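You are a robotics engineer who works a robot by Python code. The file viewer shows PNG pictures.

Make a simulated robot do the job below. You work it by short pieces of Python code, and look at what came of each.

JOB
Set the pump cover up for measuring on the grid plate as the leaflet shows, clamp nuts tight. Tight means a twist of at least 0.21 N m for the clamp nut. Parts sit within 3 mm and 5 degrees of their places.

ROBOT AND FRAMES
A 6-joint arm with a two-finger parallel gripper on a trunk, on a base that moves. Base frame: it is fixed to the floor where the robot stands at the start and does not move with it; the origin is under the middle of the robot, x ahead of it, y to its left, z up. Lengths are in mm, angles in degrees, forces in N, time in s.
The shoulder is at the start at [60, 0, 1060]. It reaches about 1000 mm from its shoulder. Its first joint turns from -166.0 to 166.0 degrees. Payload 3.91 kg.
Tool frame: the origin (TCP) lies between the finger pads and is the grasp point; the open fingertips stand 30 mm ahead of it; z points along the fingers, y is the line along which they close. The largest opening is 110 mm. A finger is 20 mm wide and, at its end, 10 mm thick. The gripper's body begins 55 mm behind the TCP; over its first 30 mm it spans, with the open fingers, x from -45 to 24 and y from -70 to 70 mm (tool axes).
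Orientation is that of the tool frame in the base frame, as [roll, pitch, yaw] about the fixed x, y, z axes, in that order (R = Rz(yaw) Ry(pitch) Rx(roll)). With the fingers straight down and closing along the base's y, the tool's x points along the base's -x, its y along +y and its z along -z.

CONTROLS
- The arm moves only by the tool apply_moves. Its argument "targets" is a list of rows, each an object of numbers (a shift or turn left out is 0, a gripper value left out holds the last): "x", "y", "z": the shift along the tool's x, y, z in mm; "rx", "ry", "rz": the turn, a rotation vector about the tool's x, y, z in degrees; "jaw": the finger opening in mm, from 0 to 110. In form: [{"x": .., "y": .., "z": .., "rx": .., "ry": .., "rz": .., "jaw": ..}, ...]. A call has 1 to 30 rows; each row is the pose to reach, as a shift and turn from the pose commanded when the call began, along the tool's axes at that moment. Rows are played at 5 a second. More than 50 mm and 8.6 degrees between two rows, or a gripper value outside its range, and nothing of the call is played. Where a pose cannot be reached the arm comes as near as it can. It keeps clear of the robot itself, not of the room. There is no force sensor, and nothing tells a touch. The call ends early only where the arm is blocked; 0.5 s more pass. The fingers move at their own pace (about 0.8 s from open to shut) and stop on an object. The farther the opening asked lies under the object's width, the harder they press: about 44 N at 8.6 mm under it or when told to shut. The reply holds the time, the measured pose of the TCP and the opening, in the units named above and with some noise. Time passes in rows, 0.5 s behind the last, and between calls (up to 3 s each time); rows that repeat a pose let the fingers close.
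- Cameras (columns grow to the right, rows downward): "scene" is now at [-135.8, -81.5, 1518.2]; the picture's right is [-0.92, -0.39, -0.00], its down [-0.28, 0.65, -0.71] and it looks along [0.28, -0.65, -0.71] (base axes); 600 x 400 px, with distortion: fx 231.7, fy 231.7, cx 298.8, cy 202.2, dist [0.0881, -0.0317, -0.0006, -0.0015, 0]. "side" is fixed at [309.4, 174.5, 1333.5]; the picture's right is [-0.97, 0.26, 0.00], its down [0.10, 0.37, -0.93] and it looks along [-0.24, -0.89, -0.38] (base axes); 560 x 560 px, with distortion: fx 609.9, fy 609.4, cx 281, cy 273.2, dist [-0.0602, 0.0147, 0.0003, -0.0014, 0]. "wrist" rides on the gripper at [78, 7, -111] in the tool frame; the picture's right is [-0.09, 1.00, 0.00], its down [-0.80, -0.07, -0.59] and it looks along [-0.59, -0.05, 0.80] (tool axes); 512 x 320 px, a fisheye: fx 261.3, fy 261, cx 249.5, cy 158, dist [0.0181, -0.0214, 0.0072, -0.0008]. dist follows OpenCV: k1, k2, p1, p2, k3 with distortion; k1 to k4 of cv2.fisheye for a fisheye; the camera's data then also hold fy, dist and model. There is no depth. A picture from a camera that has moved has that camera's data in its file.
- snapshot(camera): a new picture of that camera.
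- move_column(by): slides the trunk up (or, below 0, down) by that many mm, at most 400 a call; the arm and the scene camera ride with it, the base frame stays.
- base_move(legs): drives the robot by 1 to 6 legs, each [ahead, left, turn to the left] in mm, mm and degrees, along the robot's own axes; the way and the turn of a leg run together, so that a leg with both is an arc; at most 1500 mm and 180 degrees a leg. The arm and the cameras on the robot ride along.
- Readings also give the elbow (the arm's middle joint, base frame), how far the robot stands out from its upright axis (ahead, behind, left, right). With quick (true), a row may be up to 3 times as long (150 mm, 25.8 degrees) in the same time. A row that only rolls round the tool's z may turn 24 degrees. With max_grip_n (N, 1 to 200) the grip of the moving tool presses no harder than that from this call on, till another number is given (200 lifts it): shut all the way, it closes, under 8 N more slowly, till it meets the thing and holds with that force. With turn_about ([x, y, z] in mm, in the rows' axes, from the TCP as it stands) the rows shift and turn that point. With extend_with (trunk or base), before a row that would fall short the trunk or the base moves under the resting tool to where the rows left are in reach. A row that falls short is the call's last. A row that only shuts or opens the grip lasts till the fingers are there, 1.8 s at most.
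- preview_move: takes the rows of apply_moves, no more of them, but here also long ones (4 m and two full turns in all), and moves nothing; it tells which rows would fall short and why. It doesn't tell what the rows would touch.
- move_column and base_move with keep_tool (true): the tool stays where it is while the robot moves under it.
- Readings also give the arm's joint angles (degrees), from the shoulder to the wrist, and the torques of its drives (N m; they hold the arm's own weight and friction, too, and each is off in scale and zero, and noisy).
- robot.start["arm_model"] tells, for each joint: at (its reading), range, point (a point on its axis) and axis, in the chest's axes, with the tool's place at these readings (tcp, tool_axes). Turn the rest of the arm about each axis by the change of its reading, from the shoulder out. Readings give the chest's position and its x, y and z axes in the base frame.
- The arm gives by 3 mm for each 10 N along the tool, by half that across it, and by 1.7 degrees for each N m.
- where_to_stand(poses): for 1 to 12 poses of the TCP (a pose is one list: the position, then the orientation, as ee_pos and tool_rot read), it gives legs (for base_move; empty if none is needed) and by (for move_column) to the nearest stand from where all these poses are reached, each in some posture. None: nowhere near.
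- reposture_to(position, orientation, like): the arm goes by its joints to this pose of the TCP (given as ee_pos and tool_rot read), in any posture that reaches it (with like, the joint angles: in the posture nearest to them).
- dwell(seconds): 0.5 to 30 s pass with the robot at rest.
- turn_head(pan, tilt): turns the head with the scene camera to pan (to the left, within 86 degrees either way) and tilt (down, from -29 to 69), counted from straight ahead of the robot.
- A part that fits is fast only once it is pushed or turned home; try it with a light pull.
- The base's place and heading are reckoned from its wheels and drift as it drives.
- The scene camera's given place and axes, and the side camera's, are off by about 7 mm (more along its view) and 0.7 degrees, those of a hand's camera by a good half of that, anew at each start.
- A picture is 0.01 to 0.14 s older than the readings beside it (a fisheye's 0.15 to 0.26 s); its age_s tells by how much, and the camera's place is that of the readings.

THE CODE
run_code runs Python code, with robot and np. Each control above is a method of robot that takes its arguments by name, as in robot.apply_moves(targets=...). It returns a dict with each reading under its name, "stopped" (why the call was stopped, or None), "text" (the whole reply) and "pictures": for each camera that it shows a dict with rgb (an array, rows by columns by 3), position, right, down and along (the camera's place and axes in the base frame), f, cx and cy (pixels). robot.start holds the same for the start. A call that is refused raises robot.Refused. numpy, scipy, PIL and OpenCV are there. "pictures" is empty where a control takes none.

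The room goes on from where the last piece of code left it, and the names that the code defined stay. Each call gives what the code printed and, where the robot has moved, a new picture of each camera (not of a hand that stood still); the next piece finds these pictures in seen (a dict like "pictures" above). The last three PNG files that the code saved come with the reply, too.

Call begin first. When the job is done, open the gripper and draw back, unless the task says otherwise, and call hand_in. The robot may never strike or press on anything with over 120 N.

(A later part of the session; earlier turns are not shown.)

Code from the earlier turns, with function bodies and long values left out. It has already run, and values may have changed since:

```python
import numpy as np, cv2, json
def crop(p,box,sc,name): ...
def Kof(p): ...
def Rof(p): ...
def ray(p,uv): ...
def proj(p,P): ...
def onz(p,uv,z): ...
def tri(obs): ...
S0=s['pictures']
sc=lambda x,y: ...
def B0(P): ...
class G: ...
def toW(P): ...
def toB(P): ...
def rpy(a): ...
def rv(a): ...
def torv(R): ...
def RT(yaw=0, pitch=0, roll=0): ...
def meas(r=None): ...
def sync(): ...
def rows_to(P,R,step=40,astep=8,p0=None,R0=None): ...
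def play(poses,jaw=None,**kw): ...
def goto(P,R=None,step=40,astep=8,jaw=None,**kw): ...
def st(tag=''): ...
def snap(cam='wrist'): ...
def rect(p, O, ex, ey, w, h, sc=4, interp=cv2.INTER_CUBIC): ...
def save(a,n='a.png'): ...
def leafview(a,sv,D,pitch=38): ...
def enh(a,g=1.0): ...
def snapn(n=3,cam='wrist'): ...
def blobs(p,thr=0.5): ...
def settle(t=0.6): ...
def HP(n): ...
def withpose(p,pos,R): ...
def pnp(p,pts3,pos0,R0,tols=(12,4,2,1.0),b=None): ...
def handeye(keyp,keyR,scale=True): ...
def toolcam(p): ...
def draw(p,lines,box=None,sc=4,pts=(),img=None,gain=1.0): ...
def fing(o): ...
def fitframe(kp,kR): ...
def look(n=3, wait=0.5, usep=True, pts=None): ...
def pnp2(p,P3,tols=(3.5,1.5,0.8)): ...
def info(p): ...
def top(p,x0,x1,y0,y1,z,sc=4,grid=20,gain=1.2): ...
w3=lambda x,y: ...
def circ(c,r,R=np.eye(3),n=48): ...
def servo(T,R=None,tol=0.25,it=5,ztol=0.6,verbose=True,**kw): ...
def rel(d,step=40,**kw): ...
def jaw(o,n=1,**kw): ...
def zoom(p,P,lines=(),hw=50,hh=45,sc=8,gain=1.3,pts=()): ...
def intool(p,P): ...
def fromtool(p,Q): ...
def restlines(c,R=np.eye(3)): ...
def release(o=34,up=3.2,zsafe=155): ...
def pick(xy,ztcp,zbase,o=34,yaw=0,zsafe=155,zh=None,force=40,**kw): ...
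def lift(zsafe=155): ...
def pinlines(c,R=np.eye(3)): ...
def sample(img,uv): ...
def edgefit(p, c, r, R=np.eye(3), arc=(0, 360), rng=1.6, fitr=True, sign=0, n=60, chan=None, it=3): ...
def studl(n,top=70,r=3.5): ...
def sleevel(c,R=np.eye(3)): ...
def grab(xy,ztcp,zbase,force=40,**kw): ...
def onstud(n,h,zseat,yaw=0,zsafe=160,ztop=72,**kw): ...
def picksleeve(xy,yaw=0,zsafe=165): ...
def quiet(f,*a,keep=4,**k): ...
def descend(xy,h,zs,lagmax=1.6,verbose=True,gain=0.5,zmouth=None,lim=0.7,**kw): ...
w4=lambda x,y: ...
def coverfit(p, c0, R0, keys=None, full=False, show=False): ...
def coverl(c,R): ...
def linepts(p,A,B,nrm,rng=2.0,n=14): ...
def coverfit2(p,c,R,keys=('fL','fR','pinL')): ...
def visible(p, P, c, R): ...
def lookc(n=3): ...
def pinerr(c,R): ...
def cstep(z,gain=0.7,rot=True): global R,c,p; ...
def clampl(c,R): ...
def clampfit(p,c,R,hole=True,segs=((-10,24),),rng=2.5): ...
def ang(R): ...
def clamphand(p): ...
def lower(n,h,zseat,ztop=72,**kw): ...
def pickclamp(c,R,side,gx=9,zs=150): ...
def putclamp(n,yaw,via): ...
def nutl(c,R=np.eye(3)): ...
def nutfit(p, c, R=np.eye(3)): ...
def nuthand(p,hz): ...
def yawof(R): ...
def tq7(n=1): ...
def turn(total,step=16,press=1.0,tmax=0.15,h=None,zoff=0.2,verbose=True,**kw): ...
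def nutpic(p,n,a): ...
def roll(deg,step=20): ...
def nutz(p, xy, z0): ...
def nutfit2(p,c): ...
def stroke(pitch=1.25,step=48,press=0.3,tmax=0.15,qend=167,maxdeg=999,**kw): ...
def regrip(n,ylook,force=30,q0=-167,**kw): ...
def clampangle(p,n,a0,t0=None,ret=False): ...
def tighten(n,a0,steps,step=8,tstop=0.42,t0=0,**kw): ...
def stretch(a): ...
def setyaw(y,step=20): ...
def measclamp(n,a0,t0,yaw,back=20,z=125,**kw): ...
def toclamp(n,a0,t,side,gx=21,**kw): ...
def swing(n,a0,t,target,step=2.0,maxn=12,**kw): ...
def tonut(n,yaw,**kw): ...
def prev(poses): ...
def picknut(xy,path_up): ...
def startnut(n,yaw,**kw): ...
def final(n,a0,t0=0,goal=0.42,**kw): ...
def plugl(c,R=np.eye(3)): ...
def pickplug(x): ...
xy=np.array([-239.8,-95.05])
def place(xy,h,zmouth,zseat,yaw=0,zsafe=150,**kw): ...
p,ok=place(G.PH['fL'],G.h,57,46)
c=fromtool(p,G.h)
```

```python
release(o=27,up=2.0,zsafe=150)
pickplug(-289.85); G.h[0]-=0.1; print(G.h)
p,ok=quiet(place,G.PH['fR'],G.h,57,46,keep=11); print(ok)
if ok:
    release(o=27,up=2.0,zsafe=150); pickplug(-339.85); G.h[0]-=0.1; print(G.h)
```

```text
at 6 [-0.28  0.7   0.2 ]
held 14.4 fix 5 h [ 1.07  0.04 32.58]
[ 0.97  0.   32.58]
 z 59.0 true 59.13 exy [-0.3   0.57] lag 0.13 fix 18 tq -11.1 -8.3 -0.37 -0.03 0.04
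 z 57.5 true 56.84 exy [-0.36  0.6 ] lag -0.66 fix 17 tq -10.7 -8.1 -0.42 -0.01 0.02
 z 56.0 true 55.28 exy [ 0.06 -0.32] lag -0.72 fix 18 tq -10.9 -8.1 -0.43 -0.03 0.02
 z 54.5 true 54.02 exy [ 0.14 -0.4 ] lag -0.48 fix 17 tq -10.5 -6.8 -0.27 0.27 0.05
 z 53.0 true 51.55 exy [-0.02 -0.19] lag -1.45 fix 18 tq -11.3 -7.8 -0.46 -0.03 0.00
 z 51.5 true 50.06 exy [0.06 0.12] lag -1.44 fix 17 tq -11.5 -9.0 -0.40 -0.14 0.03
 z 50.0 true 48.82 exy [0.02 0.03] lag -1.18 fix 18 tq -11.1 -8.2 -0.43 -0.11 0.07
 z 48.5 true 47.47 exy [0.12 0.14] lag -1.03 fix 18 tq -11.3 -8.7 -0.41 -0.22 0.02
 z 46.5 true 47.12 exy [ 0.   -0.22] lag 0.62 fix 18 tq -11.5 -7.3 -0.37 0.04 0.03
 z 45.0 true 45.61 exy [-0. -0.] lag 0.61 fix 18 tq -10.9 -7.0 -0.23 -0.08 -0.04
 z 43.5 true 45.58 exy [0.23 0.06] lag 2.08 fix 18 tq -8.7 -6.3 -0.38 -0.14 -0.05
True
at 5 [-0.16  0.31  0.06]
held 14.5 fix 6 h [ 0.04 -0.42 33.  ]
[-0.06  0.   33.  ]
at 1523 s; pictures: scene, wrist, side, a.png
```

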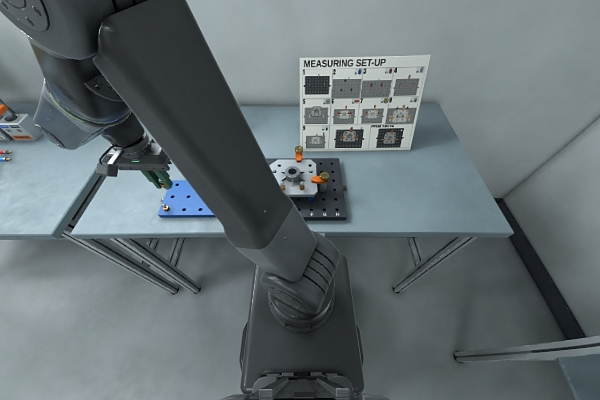

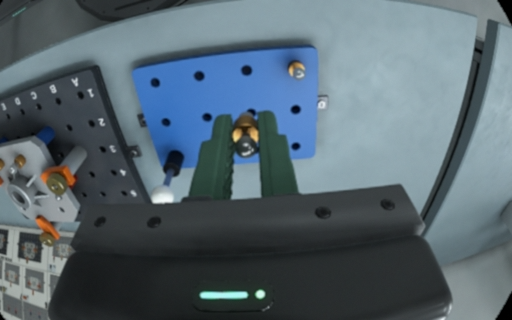

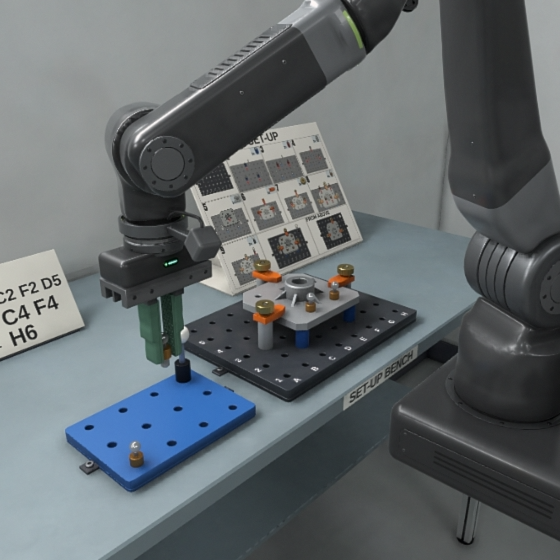

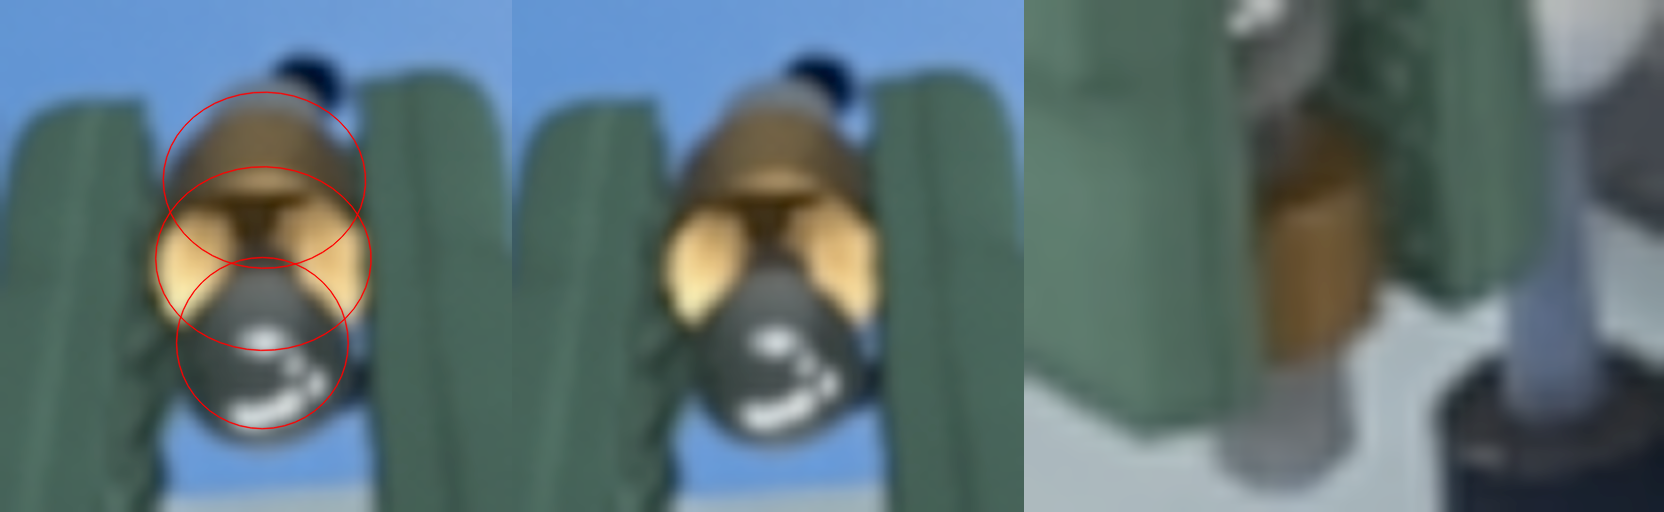

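```python
G.h[0]=-0.3
p,ok=quiet(place,G.PH['bL'],G.h,57,46,keep=13); print(ok)
if ok:
    release(o=27,up=2.0,zsafe=150); pickplug(-389.85); G.h[0]-=0.1; print(G.h)
```

```text
z 61.0 true 60.53 exy [-0.35 -0.72] lag -0.47 fix 10 tq -15.6 -9.2 -0.49 0.01 0.05
 z 59.0 true 58.65 exy [-0.16  0.02] lag -0.35 fix 9 tq -15.5 -9.1 -0.53 0.02 0.02
 z 57.5 true 58.03 exy [-0.45 -0.27] lag 0.53 fix 10 tq -16.0 -9.5 -0.48 -0.02 0.02
 z 56.0 true 56.30 exy [ 0.23 -0.54] lag 0.30 fix 10 tq -16.1 -9.3 -0.42 -0.01 0.08
 z 54.5 true 54.65 exy [-0.19  0.39] lag 0.15 fix 10 tq -16.3 -9.0 -0.41 0.00 0.06
 z 53.0 true 53.01 exy [-0.18  0.02] lag 0.01 fix 10 tq -16.0 -9.8 -0.38 -0.11 -0.01
 z 51.5 true 52.41 exy [ 0.22 -0.14] lag 0.91 fix 10 tq -15.7 -8.8 -0.45 0.07 0.02
 z 50.0 true 50.62 exy [ 0.   -0.18] lag 0.62 fix 10 tq -16.0 -9.2 -0.36 0.07 0.00
 z 48.5 true 48.91 exy [-0.18 -0.12] lag 0.41 fix 10 tq -16.1 -8.9 -0.26 0.10 0.04
 z 46.5 true 46.42 exy [-0.18 -0.18] lag -0.08 fix 10 tq -15.7 -8.6 -0.25 0.00 0.08
 z 45.0 true 45.08 exy [ 0.1  -0.14] lag 0.08 fix 9 tq -15.4 -8.2 -0.37 0.13 0.00
 z 43.5 true 45.01 exy [ 0.07 -0.04] lag 1.51 fix 9 tq -13.6 -7.7 -0.24 -0.23 -0.02
 z 42.0 true 45.11 exy [ 0.23 -0.02] lag 3.11 fix 10 tq -12.3 -6.4 -0.32 -0.22 0.00
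True
at 7 [-0.31 -0.32  0.33]
held 14.3 fix 6 h [-0.87  0.11 33.43]
[-0.97  0.   33.43]
at 1558 s; pictures: scene, wrist, side, a.png
```

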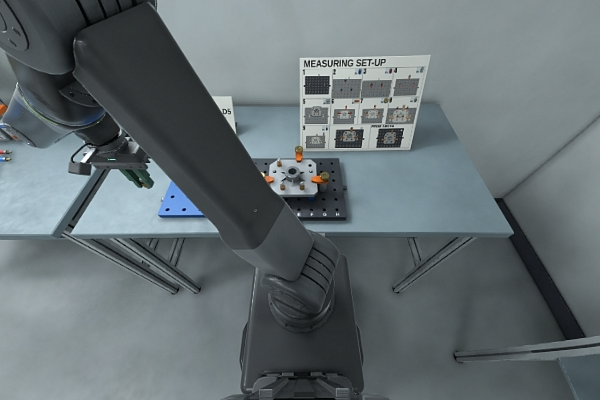

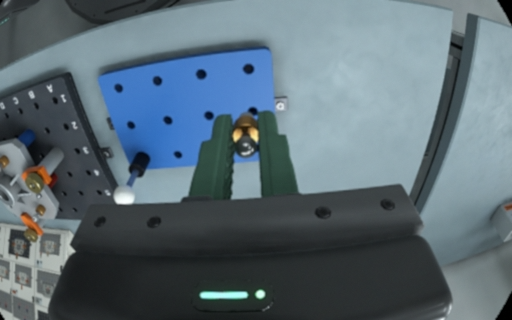

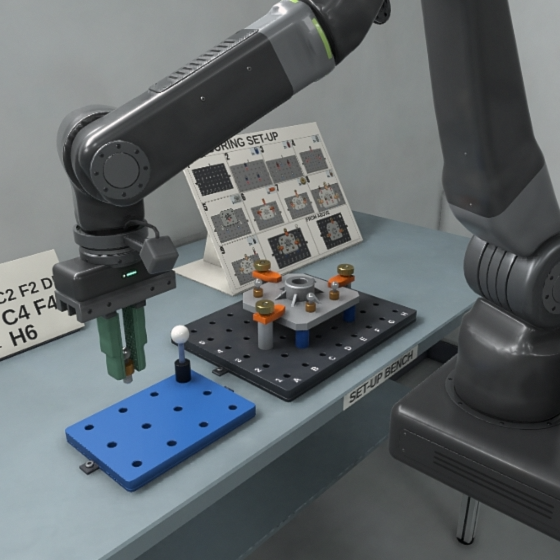

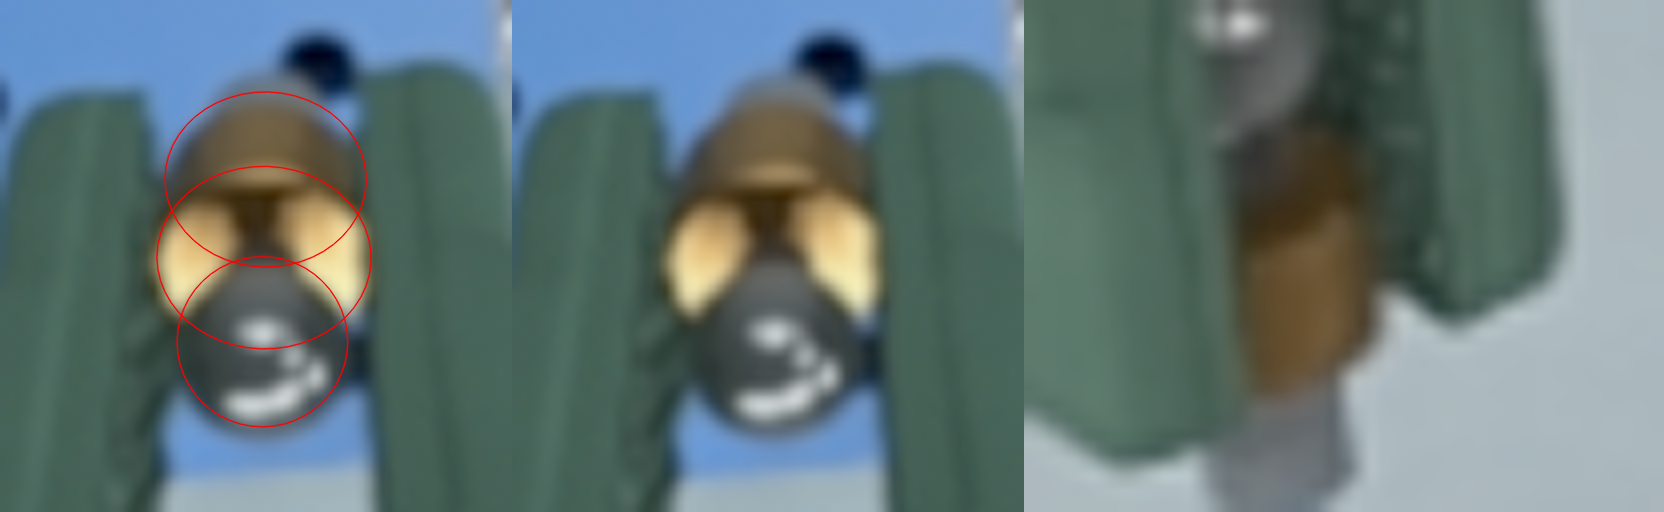

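```python
G.h[0]=-0.9
p,ok=quiet(place,G.PH['bR'],G.h,57,46,keep=13); print(ok)
if ok:
    release(o=27,up=2.0,zsafe=150); goto([-240,-40,150],jaw=44); Rs=RT(0,25); goto([-240,-60,110],Rs); goto([-240,-45,75],step=15); p=look(5); info(p)
    def sphl(c,p,R=np.eye(3)):
        b=c+R@[0,0,72]; n=(b-p['position'])/np.linalg.norm(b-p['position']); e1=np.cross(n,[0,0,1]); e1/=np.linalg.norm(e1)
        return [circ(c,10,R),circ(c+R@[0,0,28],10,R),circ(b,12.5,np.c_[e1,np.cross(n,e1),n])]
    c=np.array([-239.9,4.9,-4.2]); save(np.hstack([zoom(p,c+[0,0,40],sphl(c,p),hw=45,hh=75,sc=6),zoom(p,c+[0,0,40],hw=45,hh=75,sc=6)]))
```

```text
z 61.0 true 61.32 exy [-0.17  0.23] lag 0.32 fix 8 tq -16.1 -9.3 -0.45 0.00 0.01
 z 59.0 true 59.00 exy [ 0.76 -0.9 ] lag 0.00 fix 8 tq -15.2 -9.2 -0.46 0.00 0.01
 z 57.5 true 57.50 exy [-0.36 -0.17] lag -0.00 fix 8 tq -15.1 -9.2 -0.45 0.03 0.08
 z 56.0 true 56.00 exy [-0.44 -0.43] lag 0.00 fix 8 tq -15.8 -9.3 -0.50 0.00 0.03
 z 54.5 true 55.17 exy [-0.07  0.2 ] lag 0.67 fix 8 tq -15.0 -8.4 -0.32 -0.03 -0.05
 z 53.0 true 52.90 exy [0.44 0.19] lag -0.10 fix 8 tq -15.8 -10.0 -0.44 -0.21 0.04
 z 51.5 true 51.32 exy [0.36 0.3 ] lag -0.18 fix 8 tq -16.0 -10.8 -0.21 -0.46 0.00
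 z 50.0 true 50.01 exy [0.13 0.28] lag 0.01 fix 8 tq -15.3 -9.5 -0.15 -0.14 0.00
 z 48.5 true 48.54 exy [0.03 0.24] lag 0.04 fix 8 tq -15.2 -8.9 -0.12 -0.12 0.06
 z 46.5 true 46.82 exy [-0.07  0.32] lag 0.32 fix 8 tq -15.6 -8.9 -0.11 -0.15 -0.03
 z 45.0 true 45.49 exy [0.11 0.26] lag 0.49 fix 8 tq -15.6 -8.0 -0.35 0.06 -0.02
 z 43.5 true 45.42 exy [0.03 0.26] lag 1.92 fix 8 tq -13.3 -6.7 0.03 -0.01 0.05
 z 42.0 true 45.44 exy [-0.05  0.22] lag 3.44 fix 8 tq -11.7 -6.0 0.24 0.01 0.05
True
fix 17 0.07 T [-238.22  -45.65   72.81] T-cmd [ 1.78 -0.65 -2.19] T-T0 [ 0.16 -0.25  0.03] rot [-0.1   0.01  0.2 ]
at 1587 s; pictures: scene, wrist, side, a.png
```

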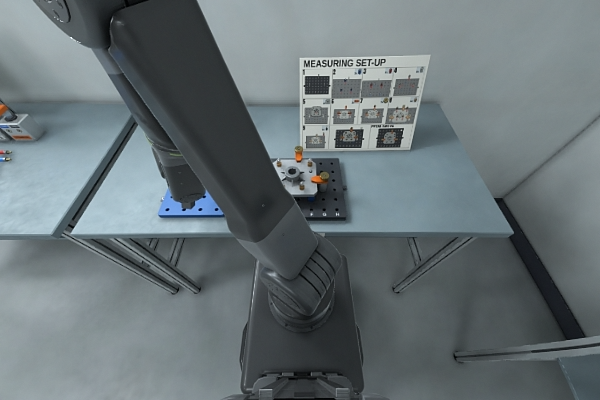

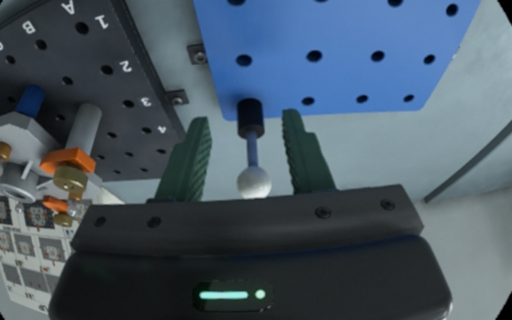

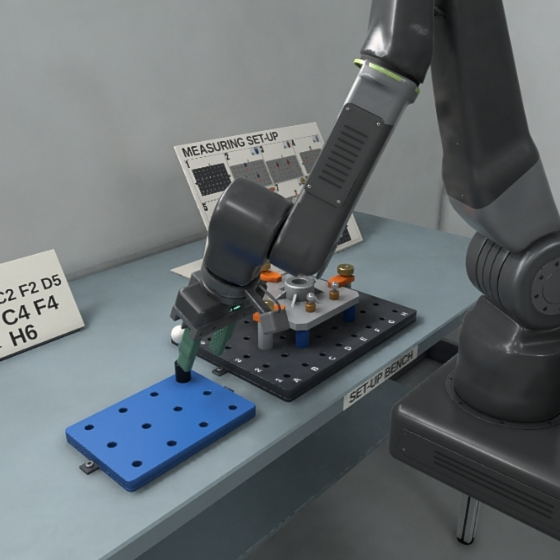

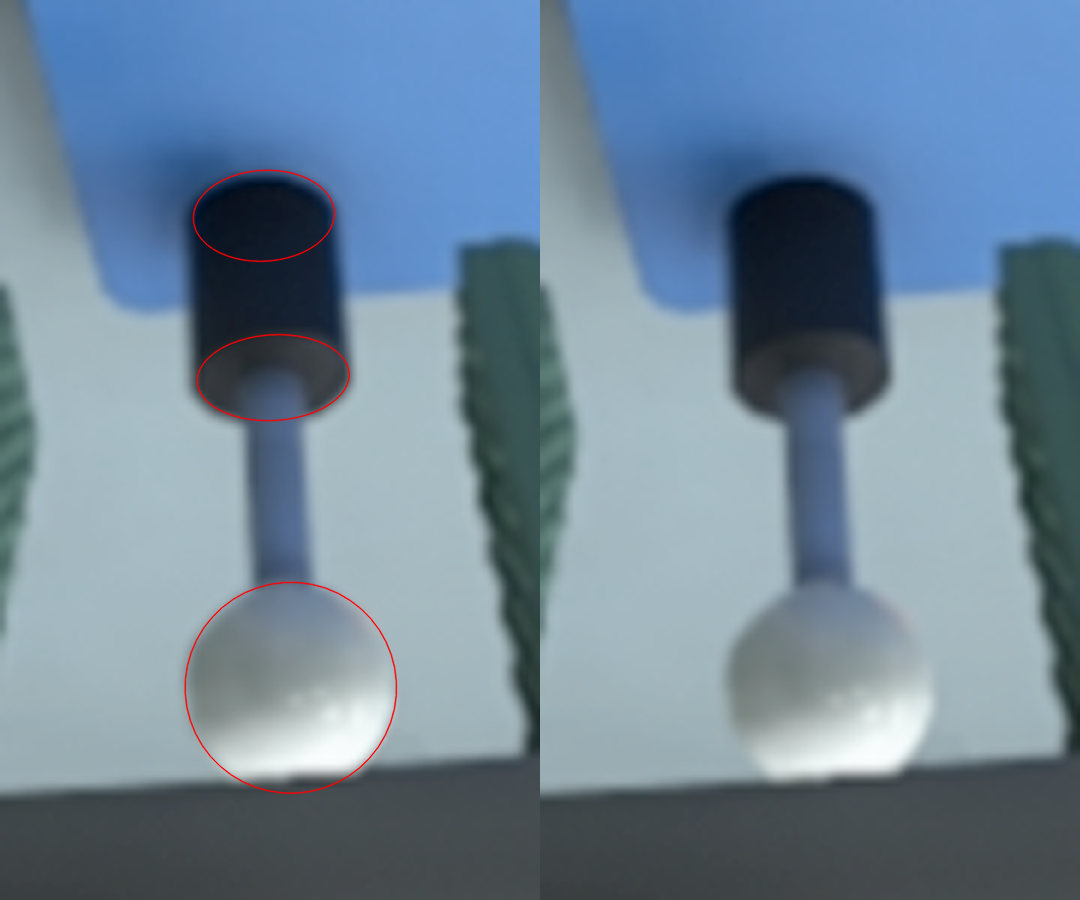

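```python
S=np.array([-239.8,5.0,-4.2]); Tg=S+[0,0,16]-Rs@[0,0,22]; zt=Rs[:,2]; off=p['T']-G.cp
goto(Tg-40*zt-off,step=10); goto(Tg-10*zt-off,step=8,jaw=38); p=look(2); off=0.3*off+0.7*(p['T']-G.cp); goto(Tg-off,step=4); p=look(2); print(p['T']-Tg,p['fix'])
jaw(0,max_grip_n=40); p=look(4); G.grasp=p; G.h=intool(p,S); G.hR=p['R'].T; print(G.last['opening'],G.h,p['fix'],G.last['joint torques'])
rel([0,0,14],step=2.5); rel([0,0,25],step=8); p=look(4); c=fromtool(p,G.h); R=p['R']@G.hR
save(np.hstack([zoom(p,c+[0,0,20],sphl(c,p,R),hw=45,hh=60,sc=6),zoom(snapn(4,'side'),c+[0,0,40],hw=45,hh=45,sc=8)]))
```

```text
[-0.04  0.61  0.88] 14
21.0 [ 6.72  0.04 36.75] 14 [-0.68, -16.64, 0.05, -5.83, -0.08, 0.22, 0.05]
at 1596 s; pictures: scene, wrist, side, a.png
```

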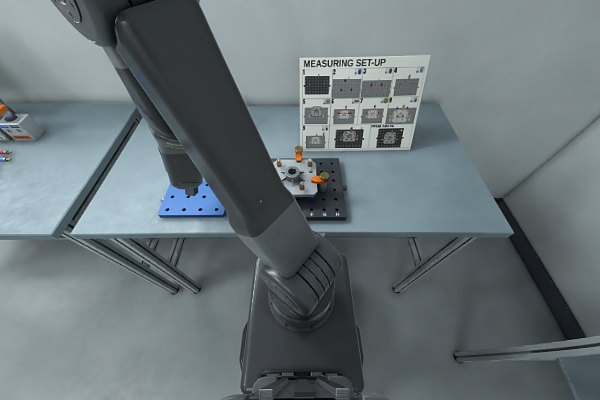

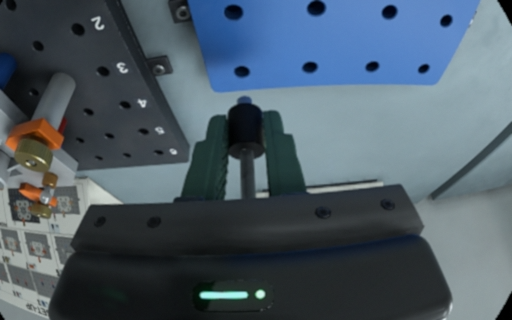

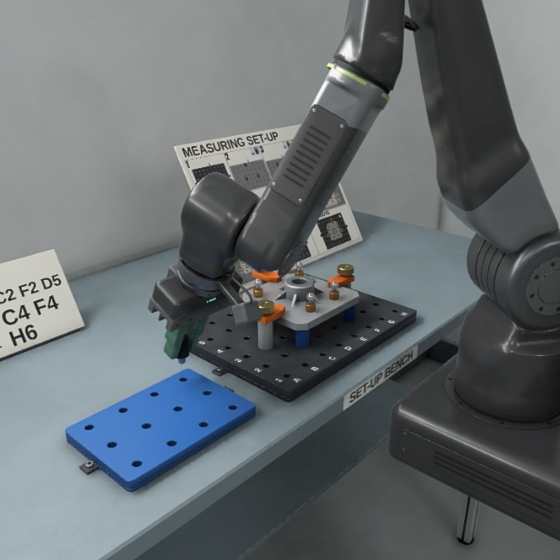

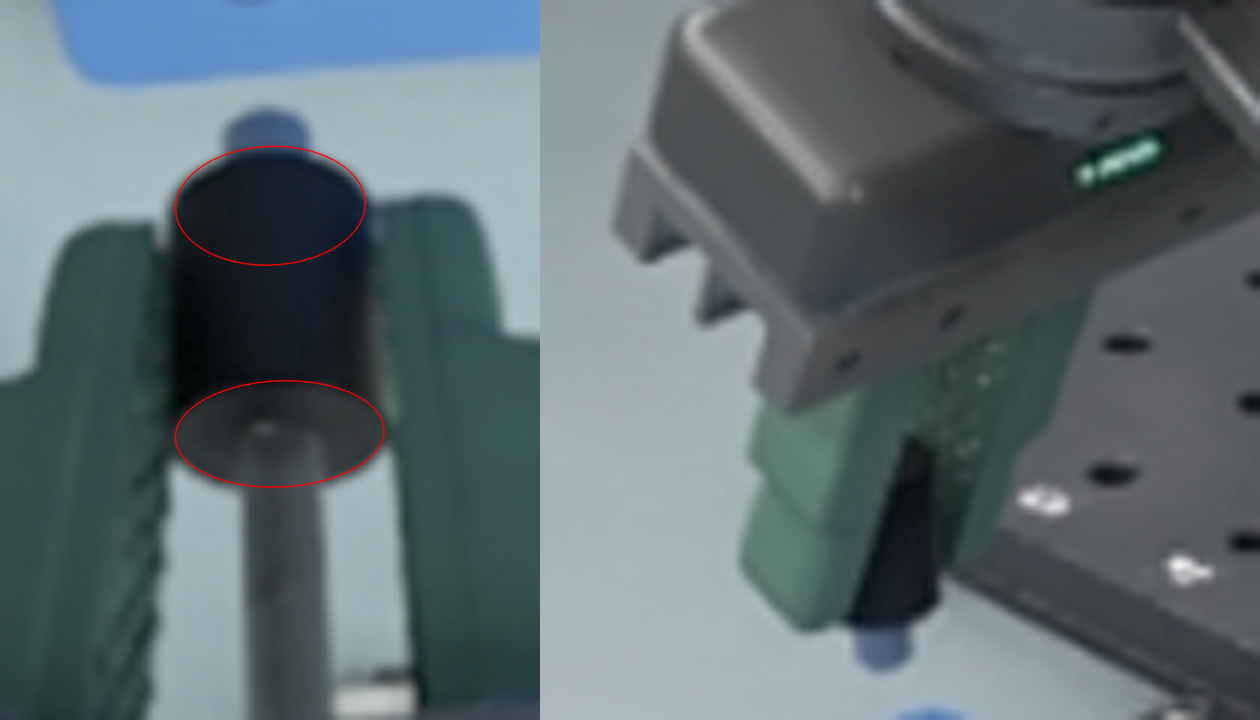

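```python
Rq=RT(90,25); d=Rq@G.h; xy=HP('H6')[:2]
goto([G.cp[0],G.cp[1],170],step=25); goto([0,30,170],RT(40,25),step=30); goto(np.r_[xy+d[:2]*-1,170],Rq,step=30); goto(np.r_[xy,45]-d,step=20); goto(np.r_[xy,24]-d,step=6)
p=look(4); info(p); c=fromtool(p,G.h); R=p['R']@G.hR; print(c,R[:,2],G.last['joint angles'])
save(draw(p,sphl(c,p,R)+[circ(HP('H6'),5)],(0,0,512,210),3,gain=1.3,pts=p.get('m3',())))
```

```text
fix 11 0.1 T [150.96  99.91  58.56] T-cmd [ 1.53 -0.13 -1.58] T-T0 [ 1.41 -0.54 -1.41] rot [-0.18  0.13 -0.21]
[141.44  99.79  22.44] [0.01 0.   1.  ] [18.7, 43.2, 0.0, 84.9, 26.9, 63.0, -122.7]
at 1605 s; pictures: scene, wrist, side, a.png
```

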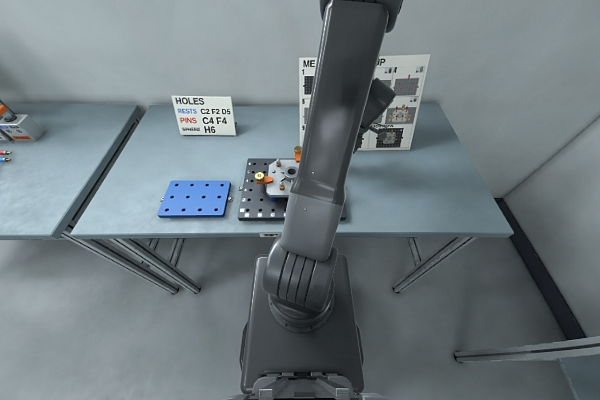

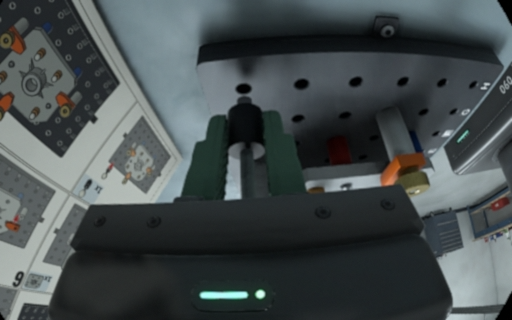

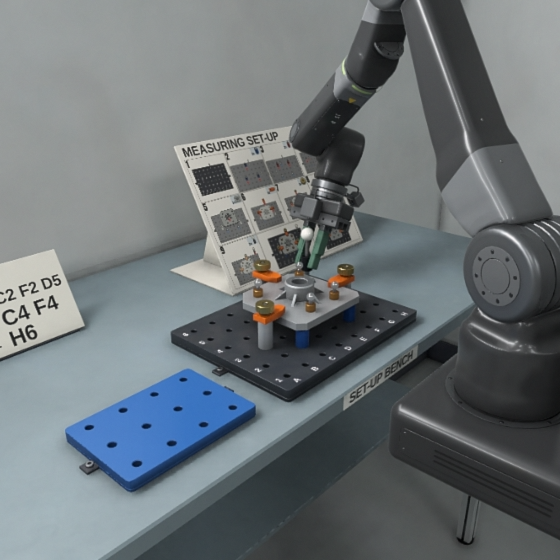

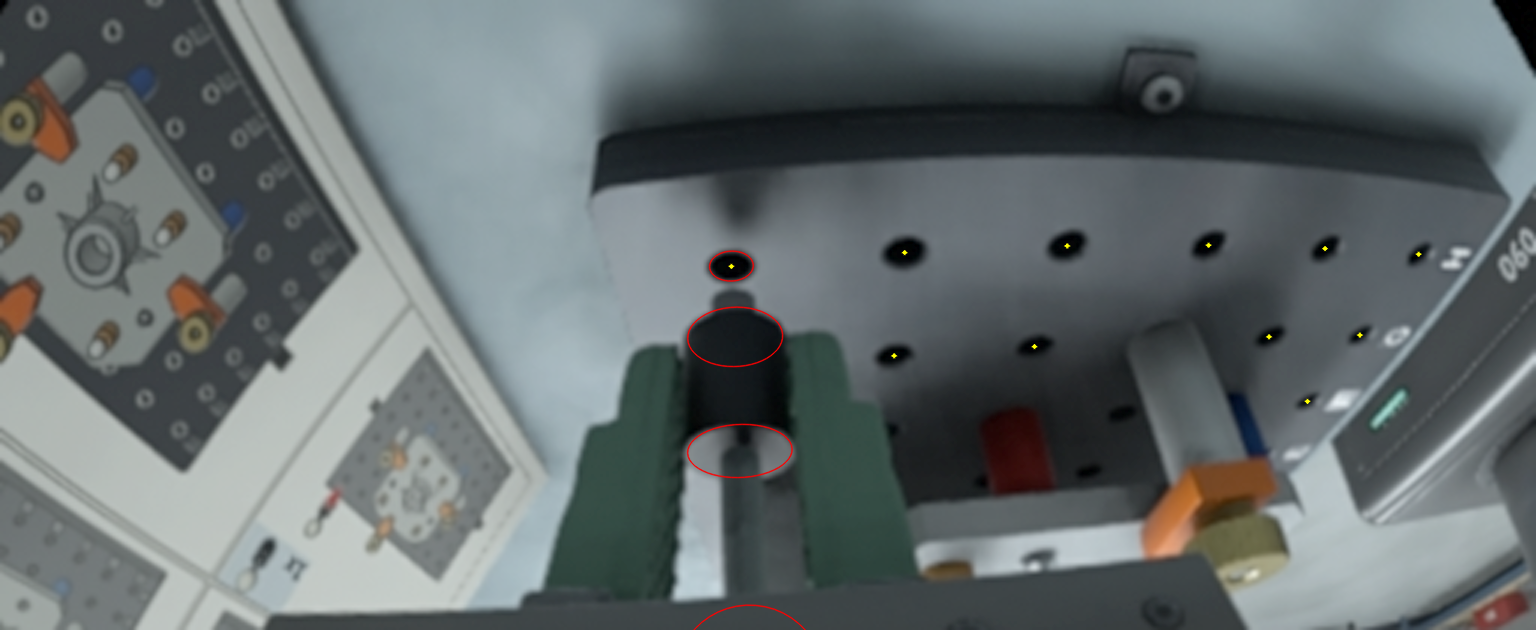

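```python
G.free.remove('H6')
p,ok=descend(xy,G.h,[18,15,13,11.5,10,8.5,7,5.5,4,2.5],lagmax=1.8,zmouth=9.5,lim=0.5)
if ok: p,ok=descend(xy,G.h,[0.5,-1,-2.5,-4],lagmax=2.0,zmouth=99,lim=0.3)
c=fromtool(p,G.h); R=p['R']@G.hR; print(c,R[:,2])
save(np.hstack([zoom(p,c+[0,0,20],sphl(HP('H6'),p),hw=45,hh=60,sc=6),zoom(snapn(4,'side'),c+[0,0,40],hw=45,hh=45,sc=8)]))
```

```text
z 18.0 true 17.50 exy [-0.08 -0.35] lag -0.50 fix 10 tq -21.4 -10.0 -0.19 0.23 0.02
 z 15.0 true 15.02 exy [0.19 0.68] lag 0.02 fix 9 tq -22.2 -9.5 -0.16 0.22 0.04
 z 13.0 true 12.14 exy [0.05 0.4 ] lag -0.86 fix 9 tq -21.9 -10.0 -0.11 0.19 0.03
 z 11.5 true 11.12 exy [0.12 0.27] lag -0.38 fix 10 tq -21.5 -9.5 -0.15 0.24 0.00
 z 10.0 true 10.41 exy [-0.11  0.18] lag 0.41 fix 9 tq -21.4 -9.2 -0.15 0.28 0.04
 z 8.5 true 8.38 exy [0.14 0.2 ] lag -0.12 fix 10 tq -22.3 -9.5 0.04 0.43 0.06
 z 7.0 true 7.15 exy [-0.17 -0.24] lag 0.15 fix 10 tq -21.2 -9.0 0.04 0.51 -0.03
 z 5.5 true 5.00 exy [ 0.15 -0.16] lag -0.50 fix 9 tq -22.1 -8.3 0.00 0.39 -0.02
 z 4.0 true 3.06 exy [ 0.04 -0.25] lag -0.94 fix 10 tq -21.5 -8.9 -0.02 0.38 -0.01
 z 2.5 true 2.44 exy [-0.06 -0.21] lag -0.06 fix 9 tq -20.7 -8.4 0.28 0.61 0.07
 z 0.5 true 0.58 exy [-0.02 -0.17] lag 0.08 fix 10 tq -21.4 -8.6 0.11 0.46 0.01
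 z -1.0 true -0.16 exy [ 0.03 -0.13] lag 0.84 fix 9 tq -19.8 -8.3 -0.09 0.17 0.05
 z -2.5 true -0.24 exy [-0.04 -0.15] lag 2.26 fix 8 tq -18.2 -7.2 -0.16 -0.16 0.02
[139.96  99.85  -0.24] [0. 0. 1.]
at 1619 s; pictures: scene, wrist, side, a.png
```

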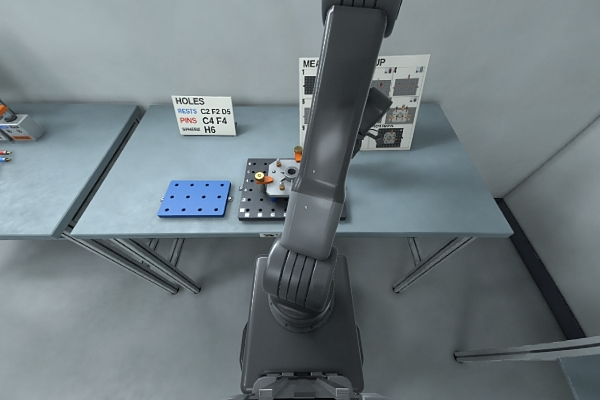

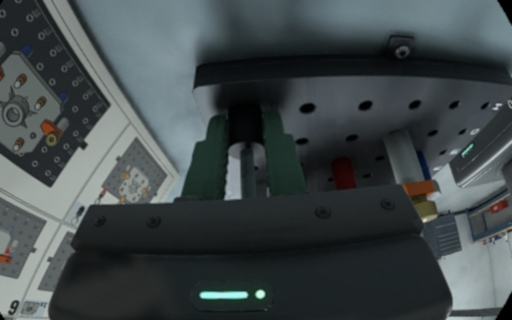

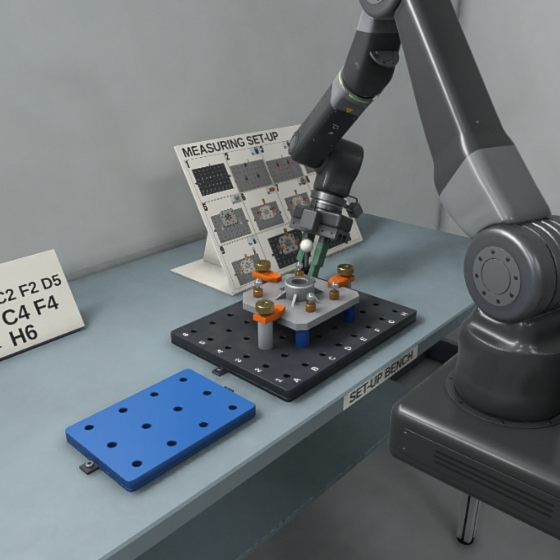

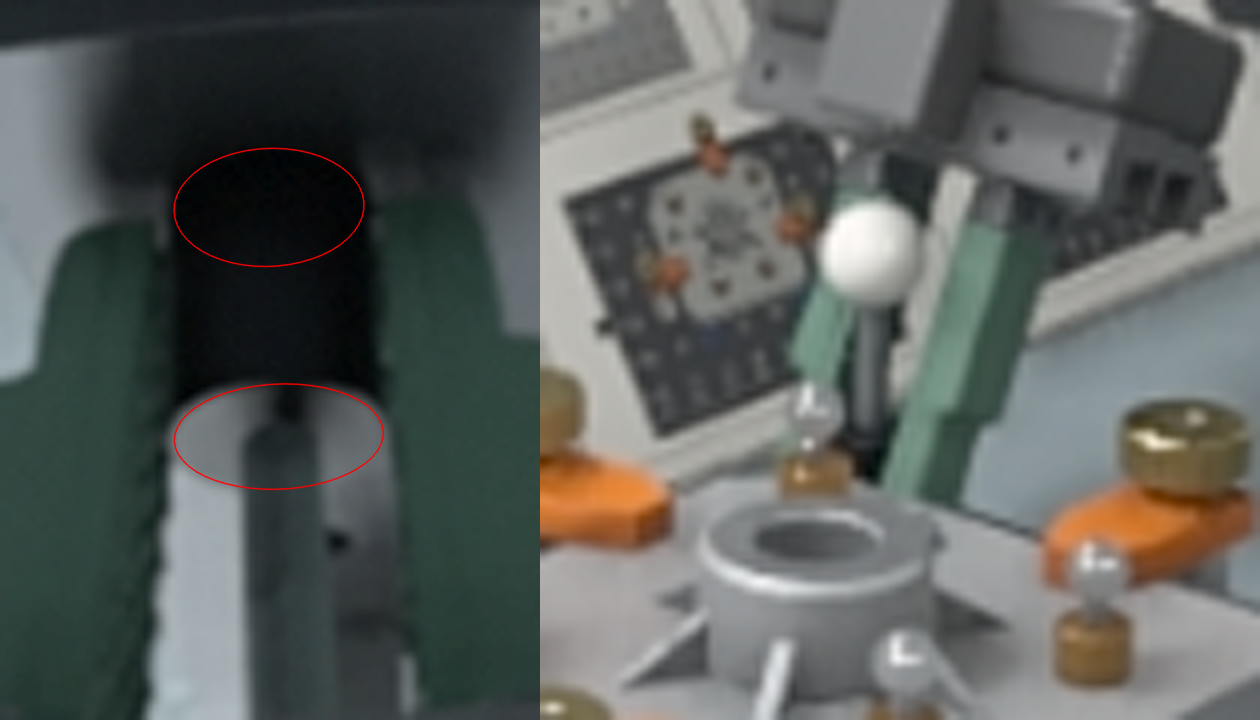

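```python
rel([0,0,2]); jaw(52); rel(-70*G.cR[:,2],step=10); goto([G.cp[0],G.cp[1],180]); goto([60,0,190],RT(0),jaw=110); goto([15,0,190])
G.free=[n for n in G.free]
p=look(6); info(p); G.f1=p
def alll(p):
    ls=[]
    for n,a in(('B3',0),('G3',180),('E6',270)): ls+=[clampl(HP(n)+[0,0,56.1],rv([0,0,a]))[0],circ(HP(n)+[0,0,74],14)]
    for k,xy in G.PH.items(): ls+=plugl(np.r_[xy,45.8])[::2]
    ls+=sphl(HP('H6'),p); return ls
print([ (n,clampangle(p,n,a)) for n,a in(('B3',0),('G3',180),('E6',270))])
save(draw(p,alll(p),(70,0,410,205),4,gain=1.15),'a.png')
goto([0,-90,170],RT(0,25)); p=look(6); info(p); G.f2=p
ls=alll(p)+[(circ(HP(n),10),(0,255,0)) for n in('C2','F2')]+[(circ(HP(n),11),(0,255,0)) for n in('B3','G3')]
save(draw(p,ls,(70,0,430,205),4,gain=1.3),'b.png')
```

```text
fix 18 0.15 T [ 15.14  -0.16 188.36] T-cmd [ 0.14 -0.16 -1.64] T-T0 [ 0.12 -0.36 -0.51] rot [0.38 0.02 0.23]
[('B3', 1.1), ('G3', 0.8), ('E6', 0.6)]
fix 16 0.19 T [  0.27 -92.04 167.38] T-cmd [ 0.27 -2.04 -2.62] T-T0 [-0.92 -0.3  -0.04] rot [-0.05 -0.22  0.15]
at 1630 s; pictures: scene, wrist, side, a.png, b.png
```

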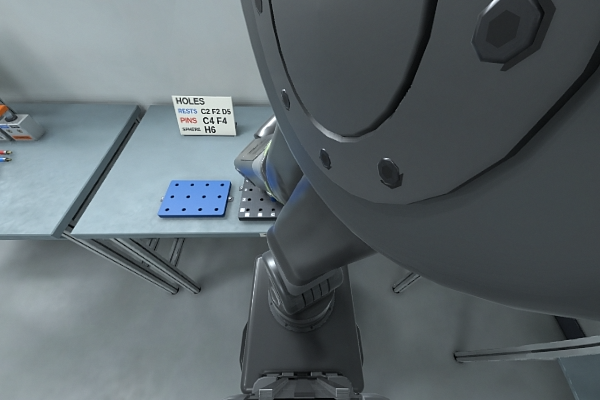

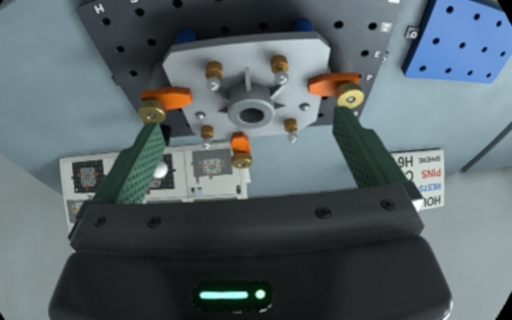

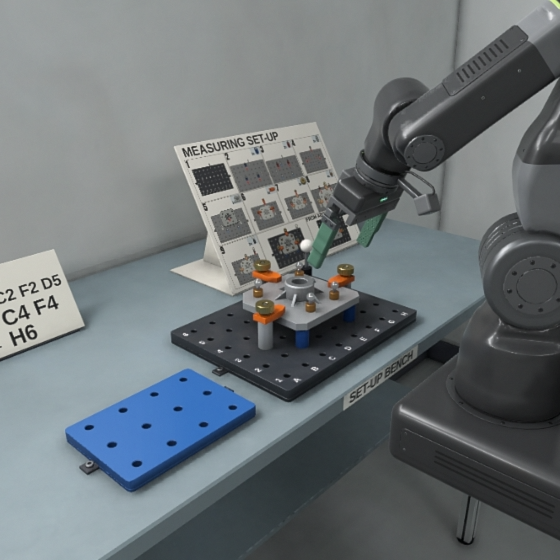

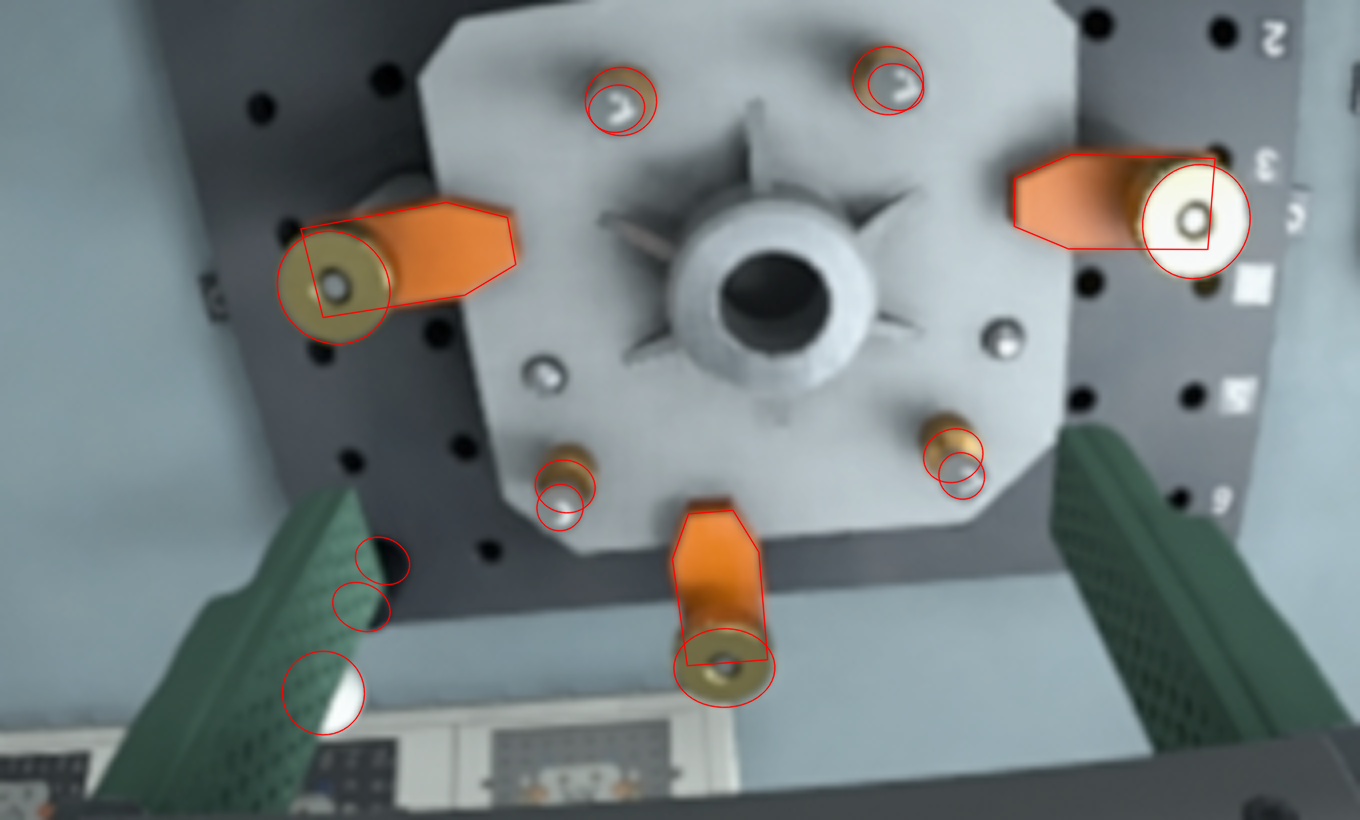

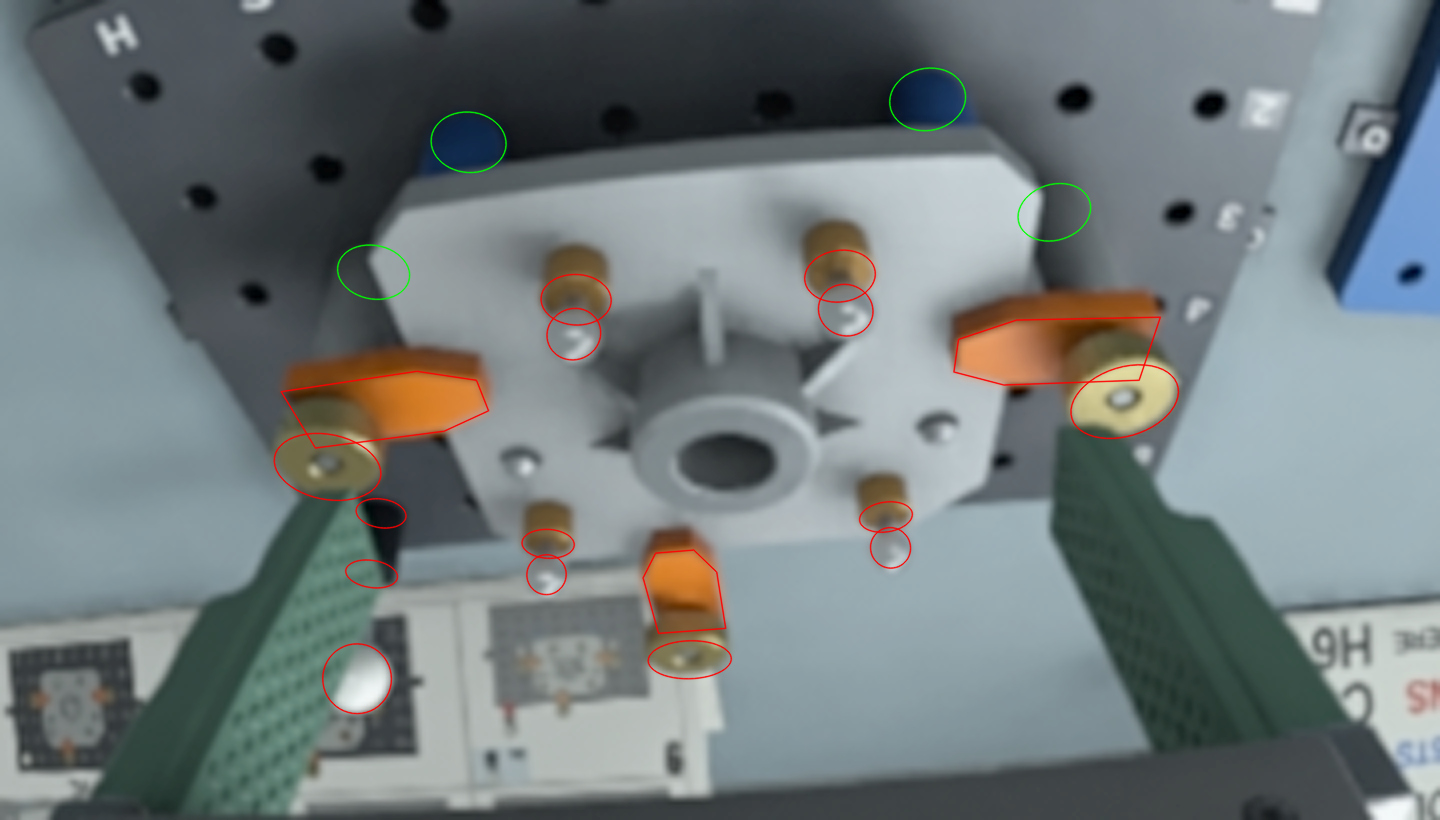

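```python
goto([60,-40,230],RT(0)); goto([330,-40,300],RT(0),jaw=110); settle(2); st()
ps=snapn(6,'side'); a=S0['side']['rgb']
d=np.abs(cv2.GaussianBlur(ps['rgb'].astype(np.float32),(0,0),1)-cv2.GaussianBlur(a.astype(np.float32),(0,0),1)).max(2)
save(np.hstack([ps['rgb'],np.clip(d*3,0,255).astype(np.uint8)[...,None].repeat(3,2)]),'a.png')
save(draw(ps,[],(215,220,395,370),6),'b.png')
```

```text
tcp [332.67 -37.22 296.27] err [ 2.67  2.78 -3.73] rot err [-0.06  0.06 -0.03] open 109.4 q [35.9, 17.7, 0.0, 81.3, -0.1, 81.1, -35.4]
at 1635 s; pictures: scene, wrist, side, a.png, b.png
```

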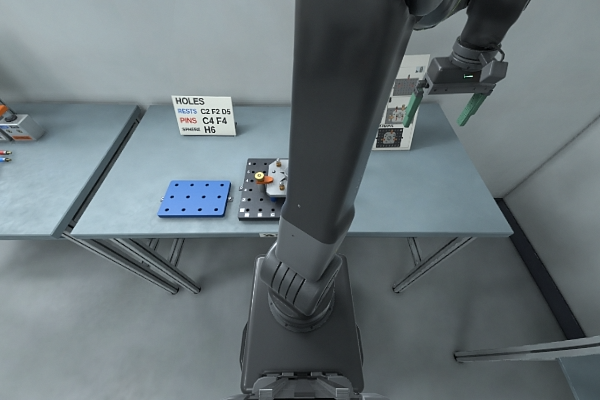

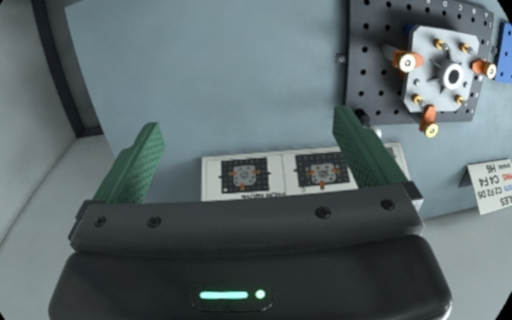

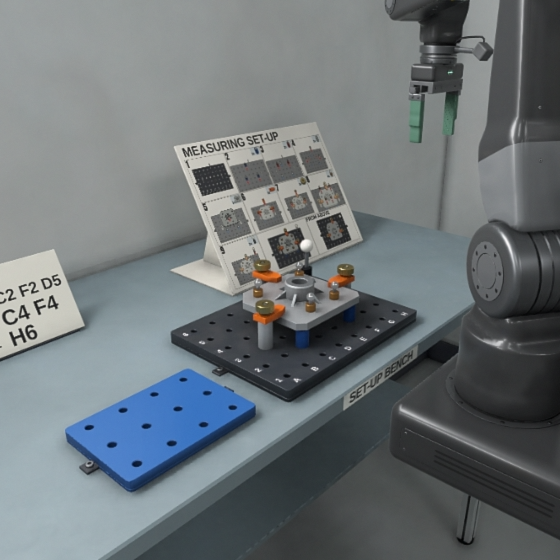

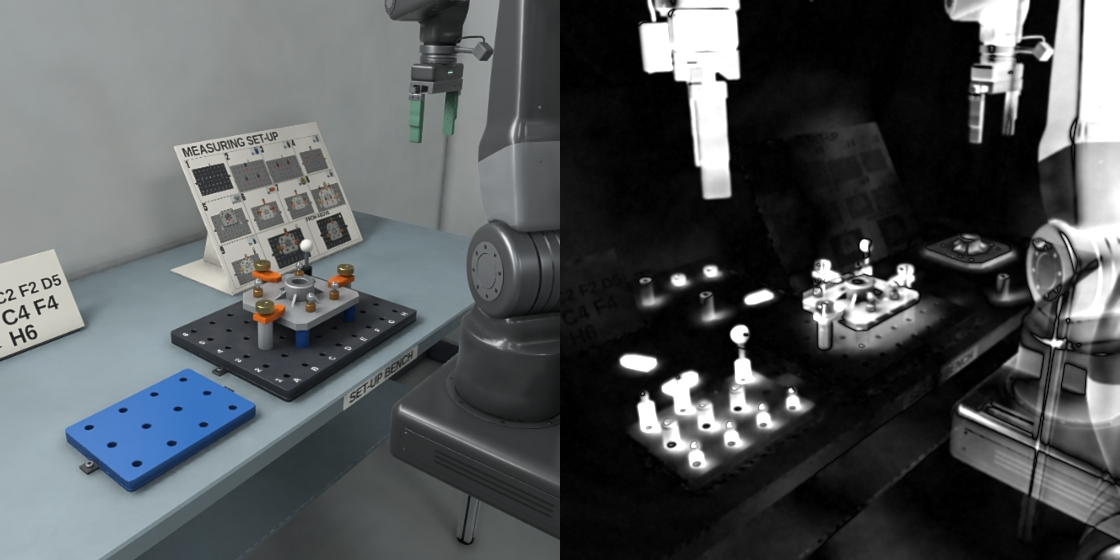

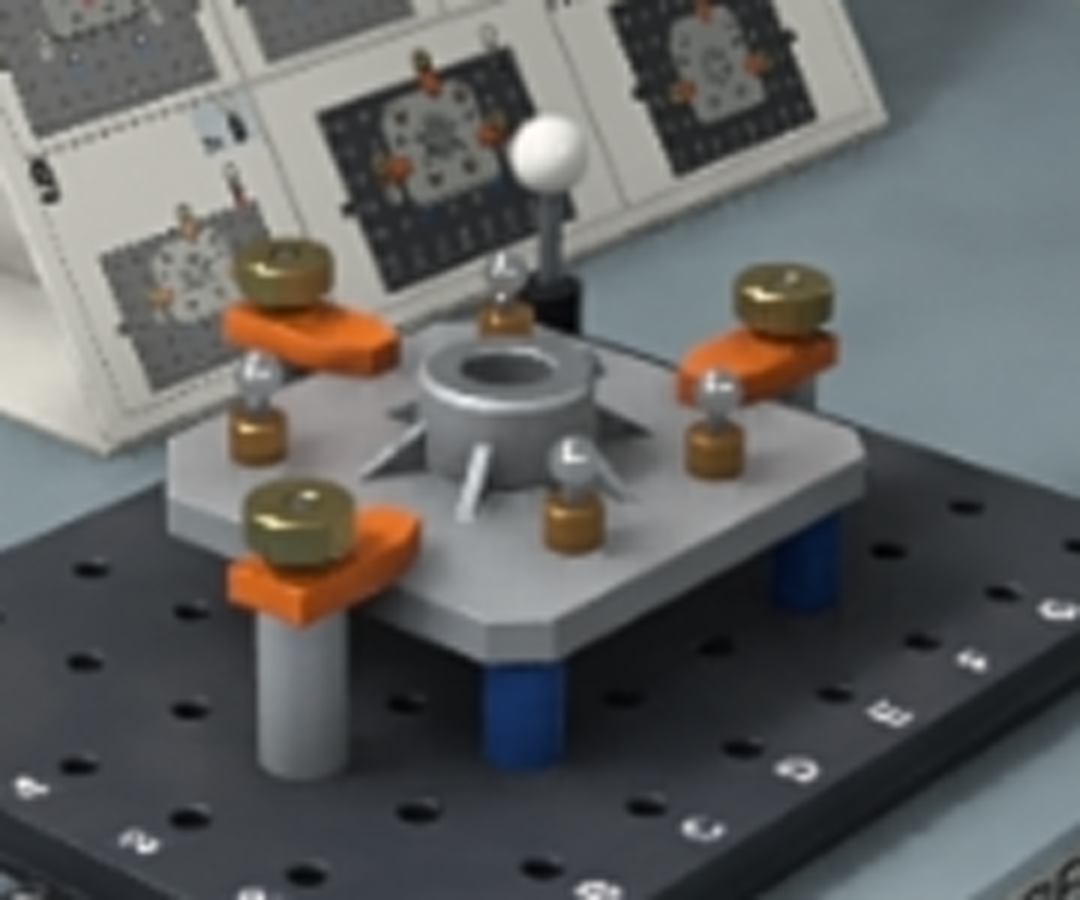

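Request:
hand_in()

```text
Handed in.
```

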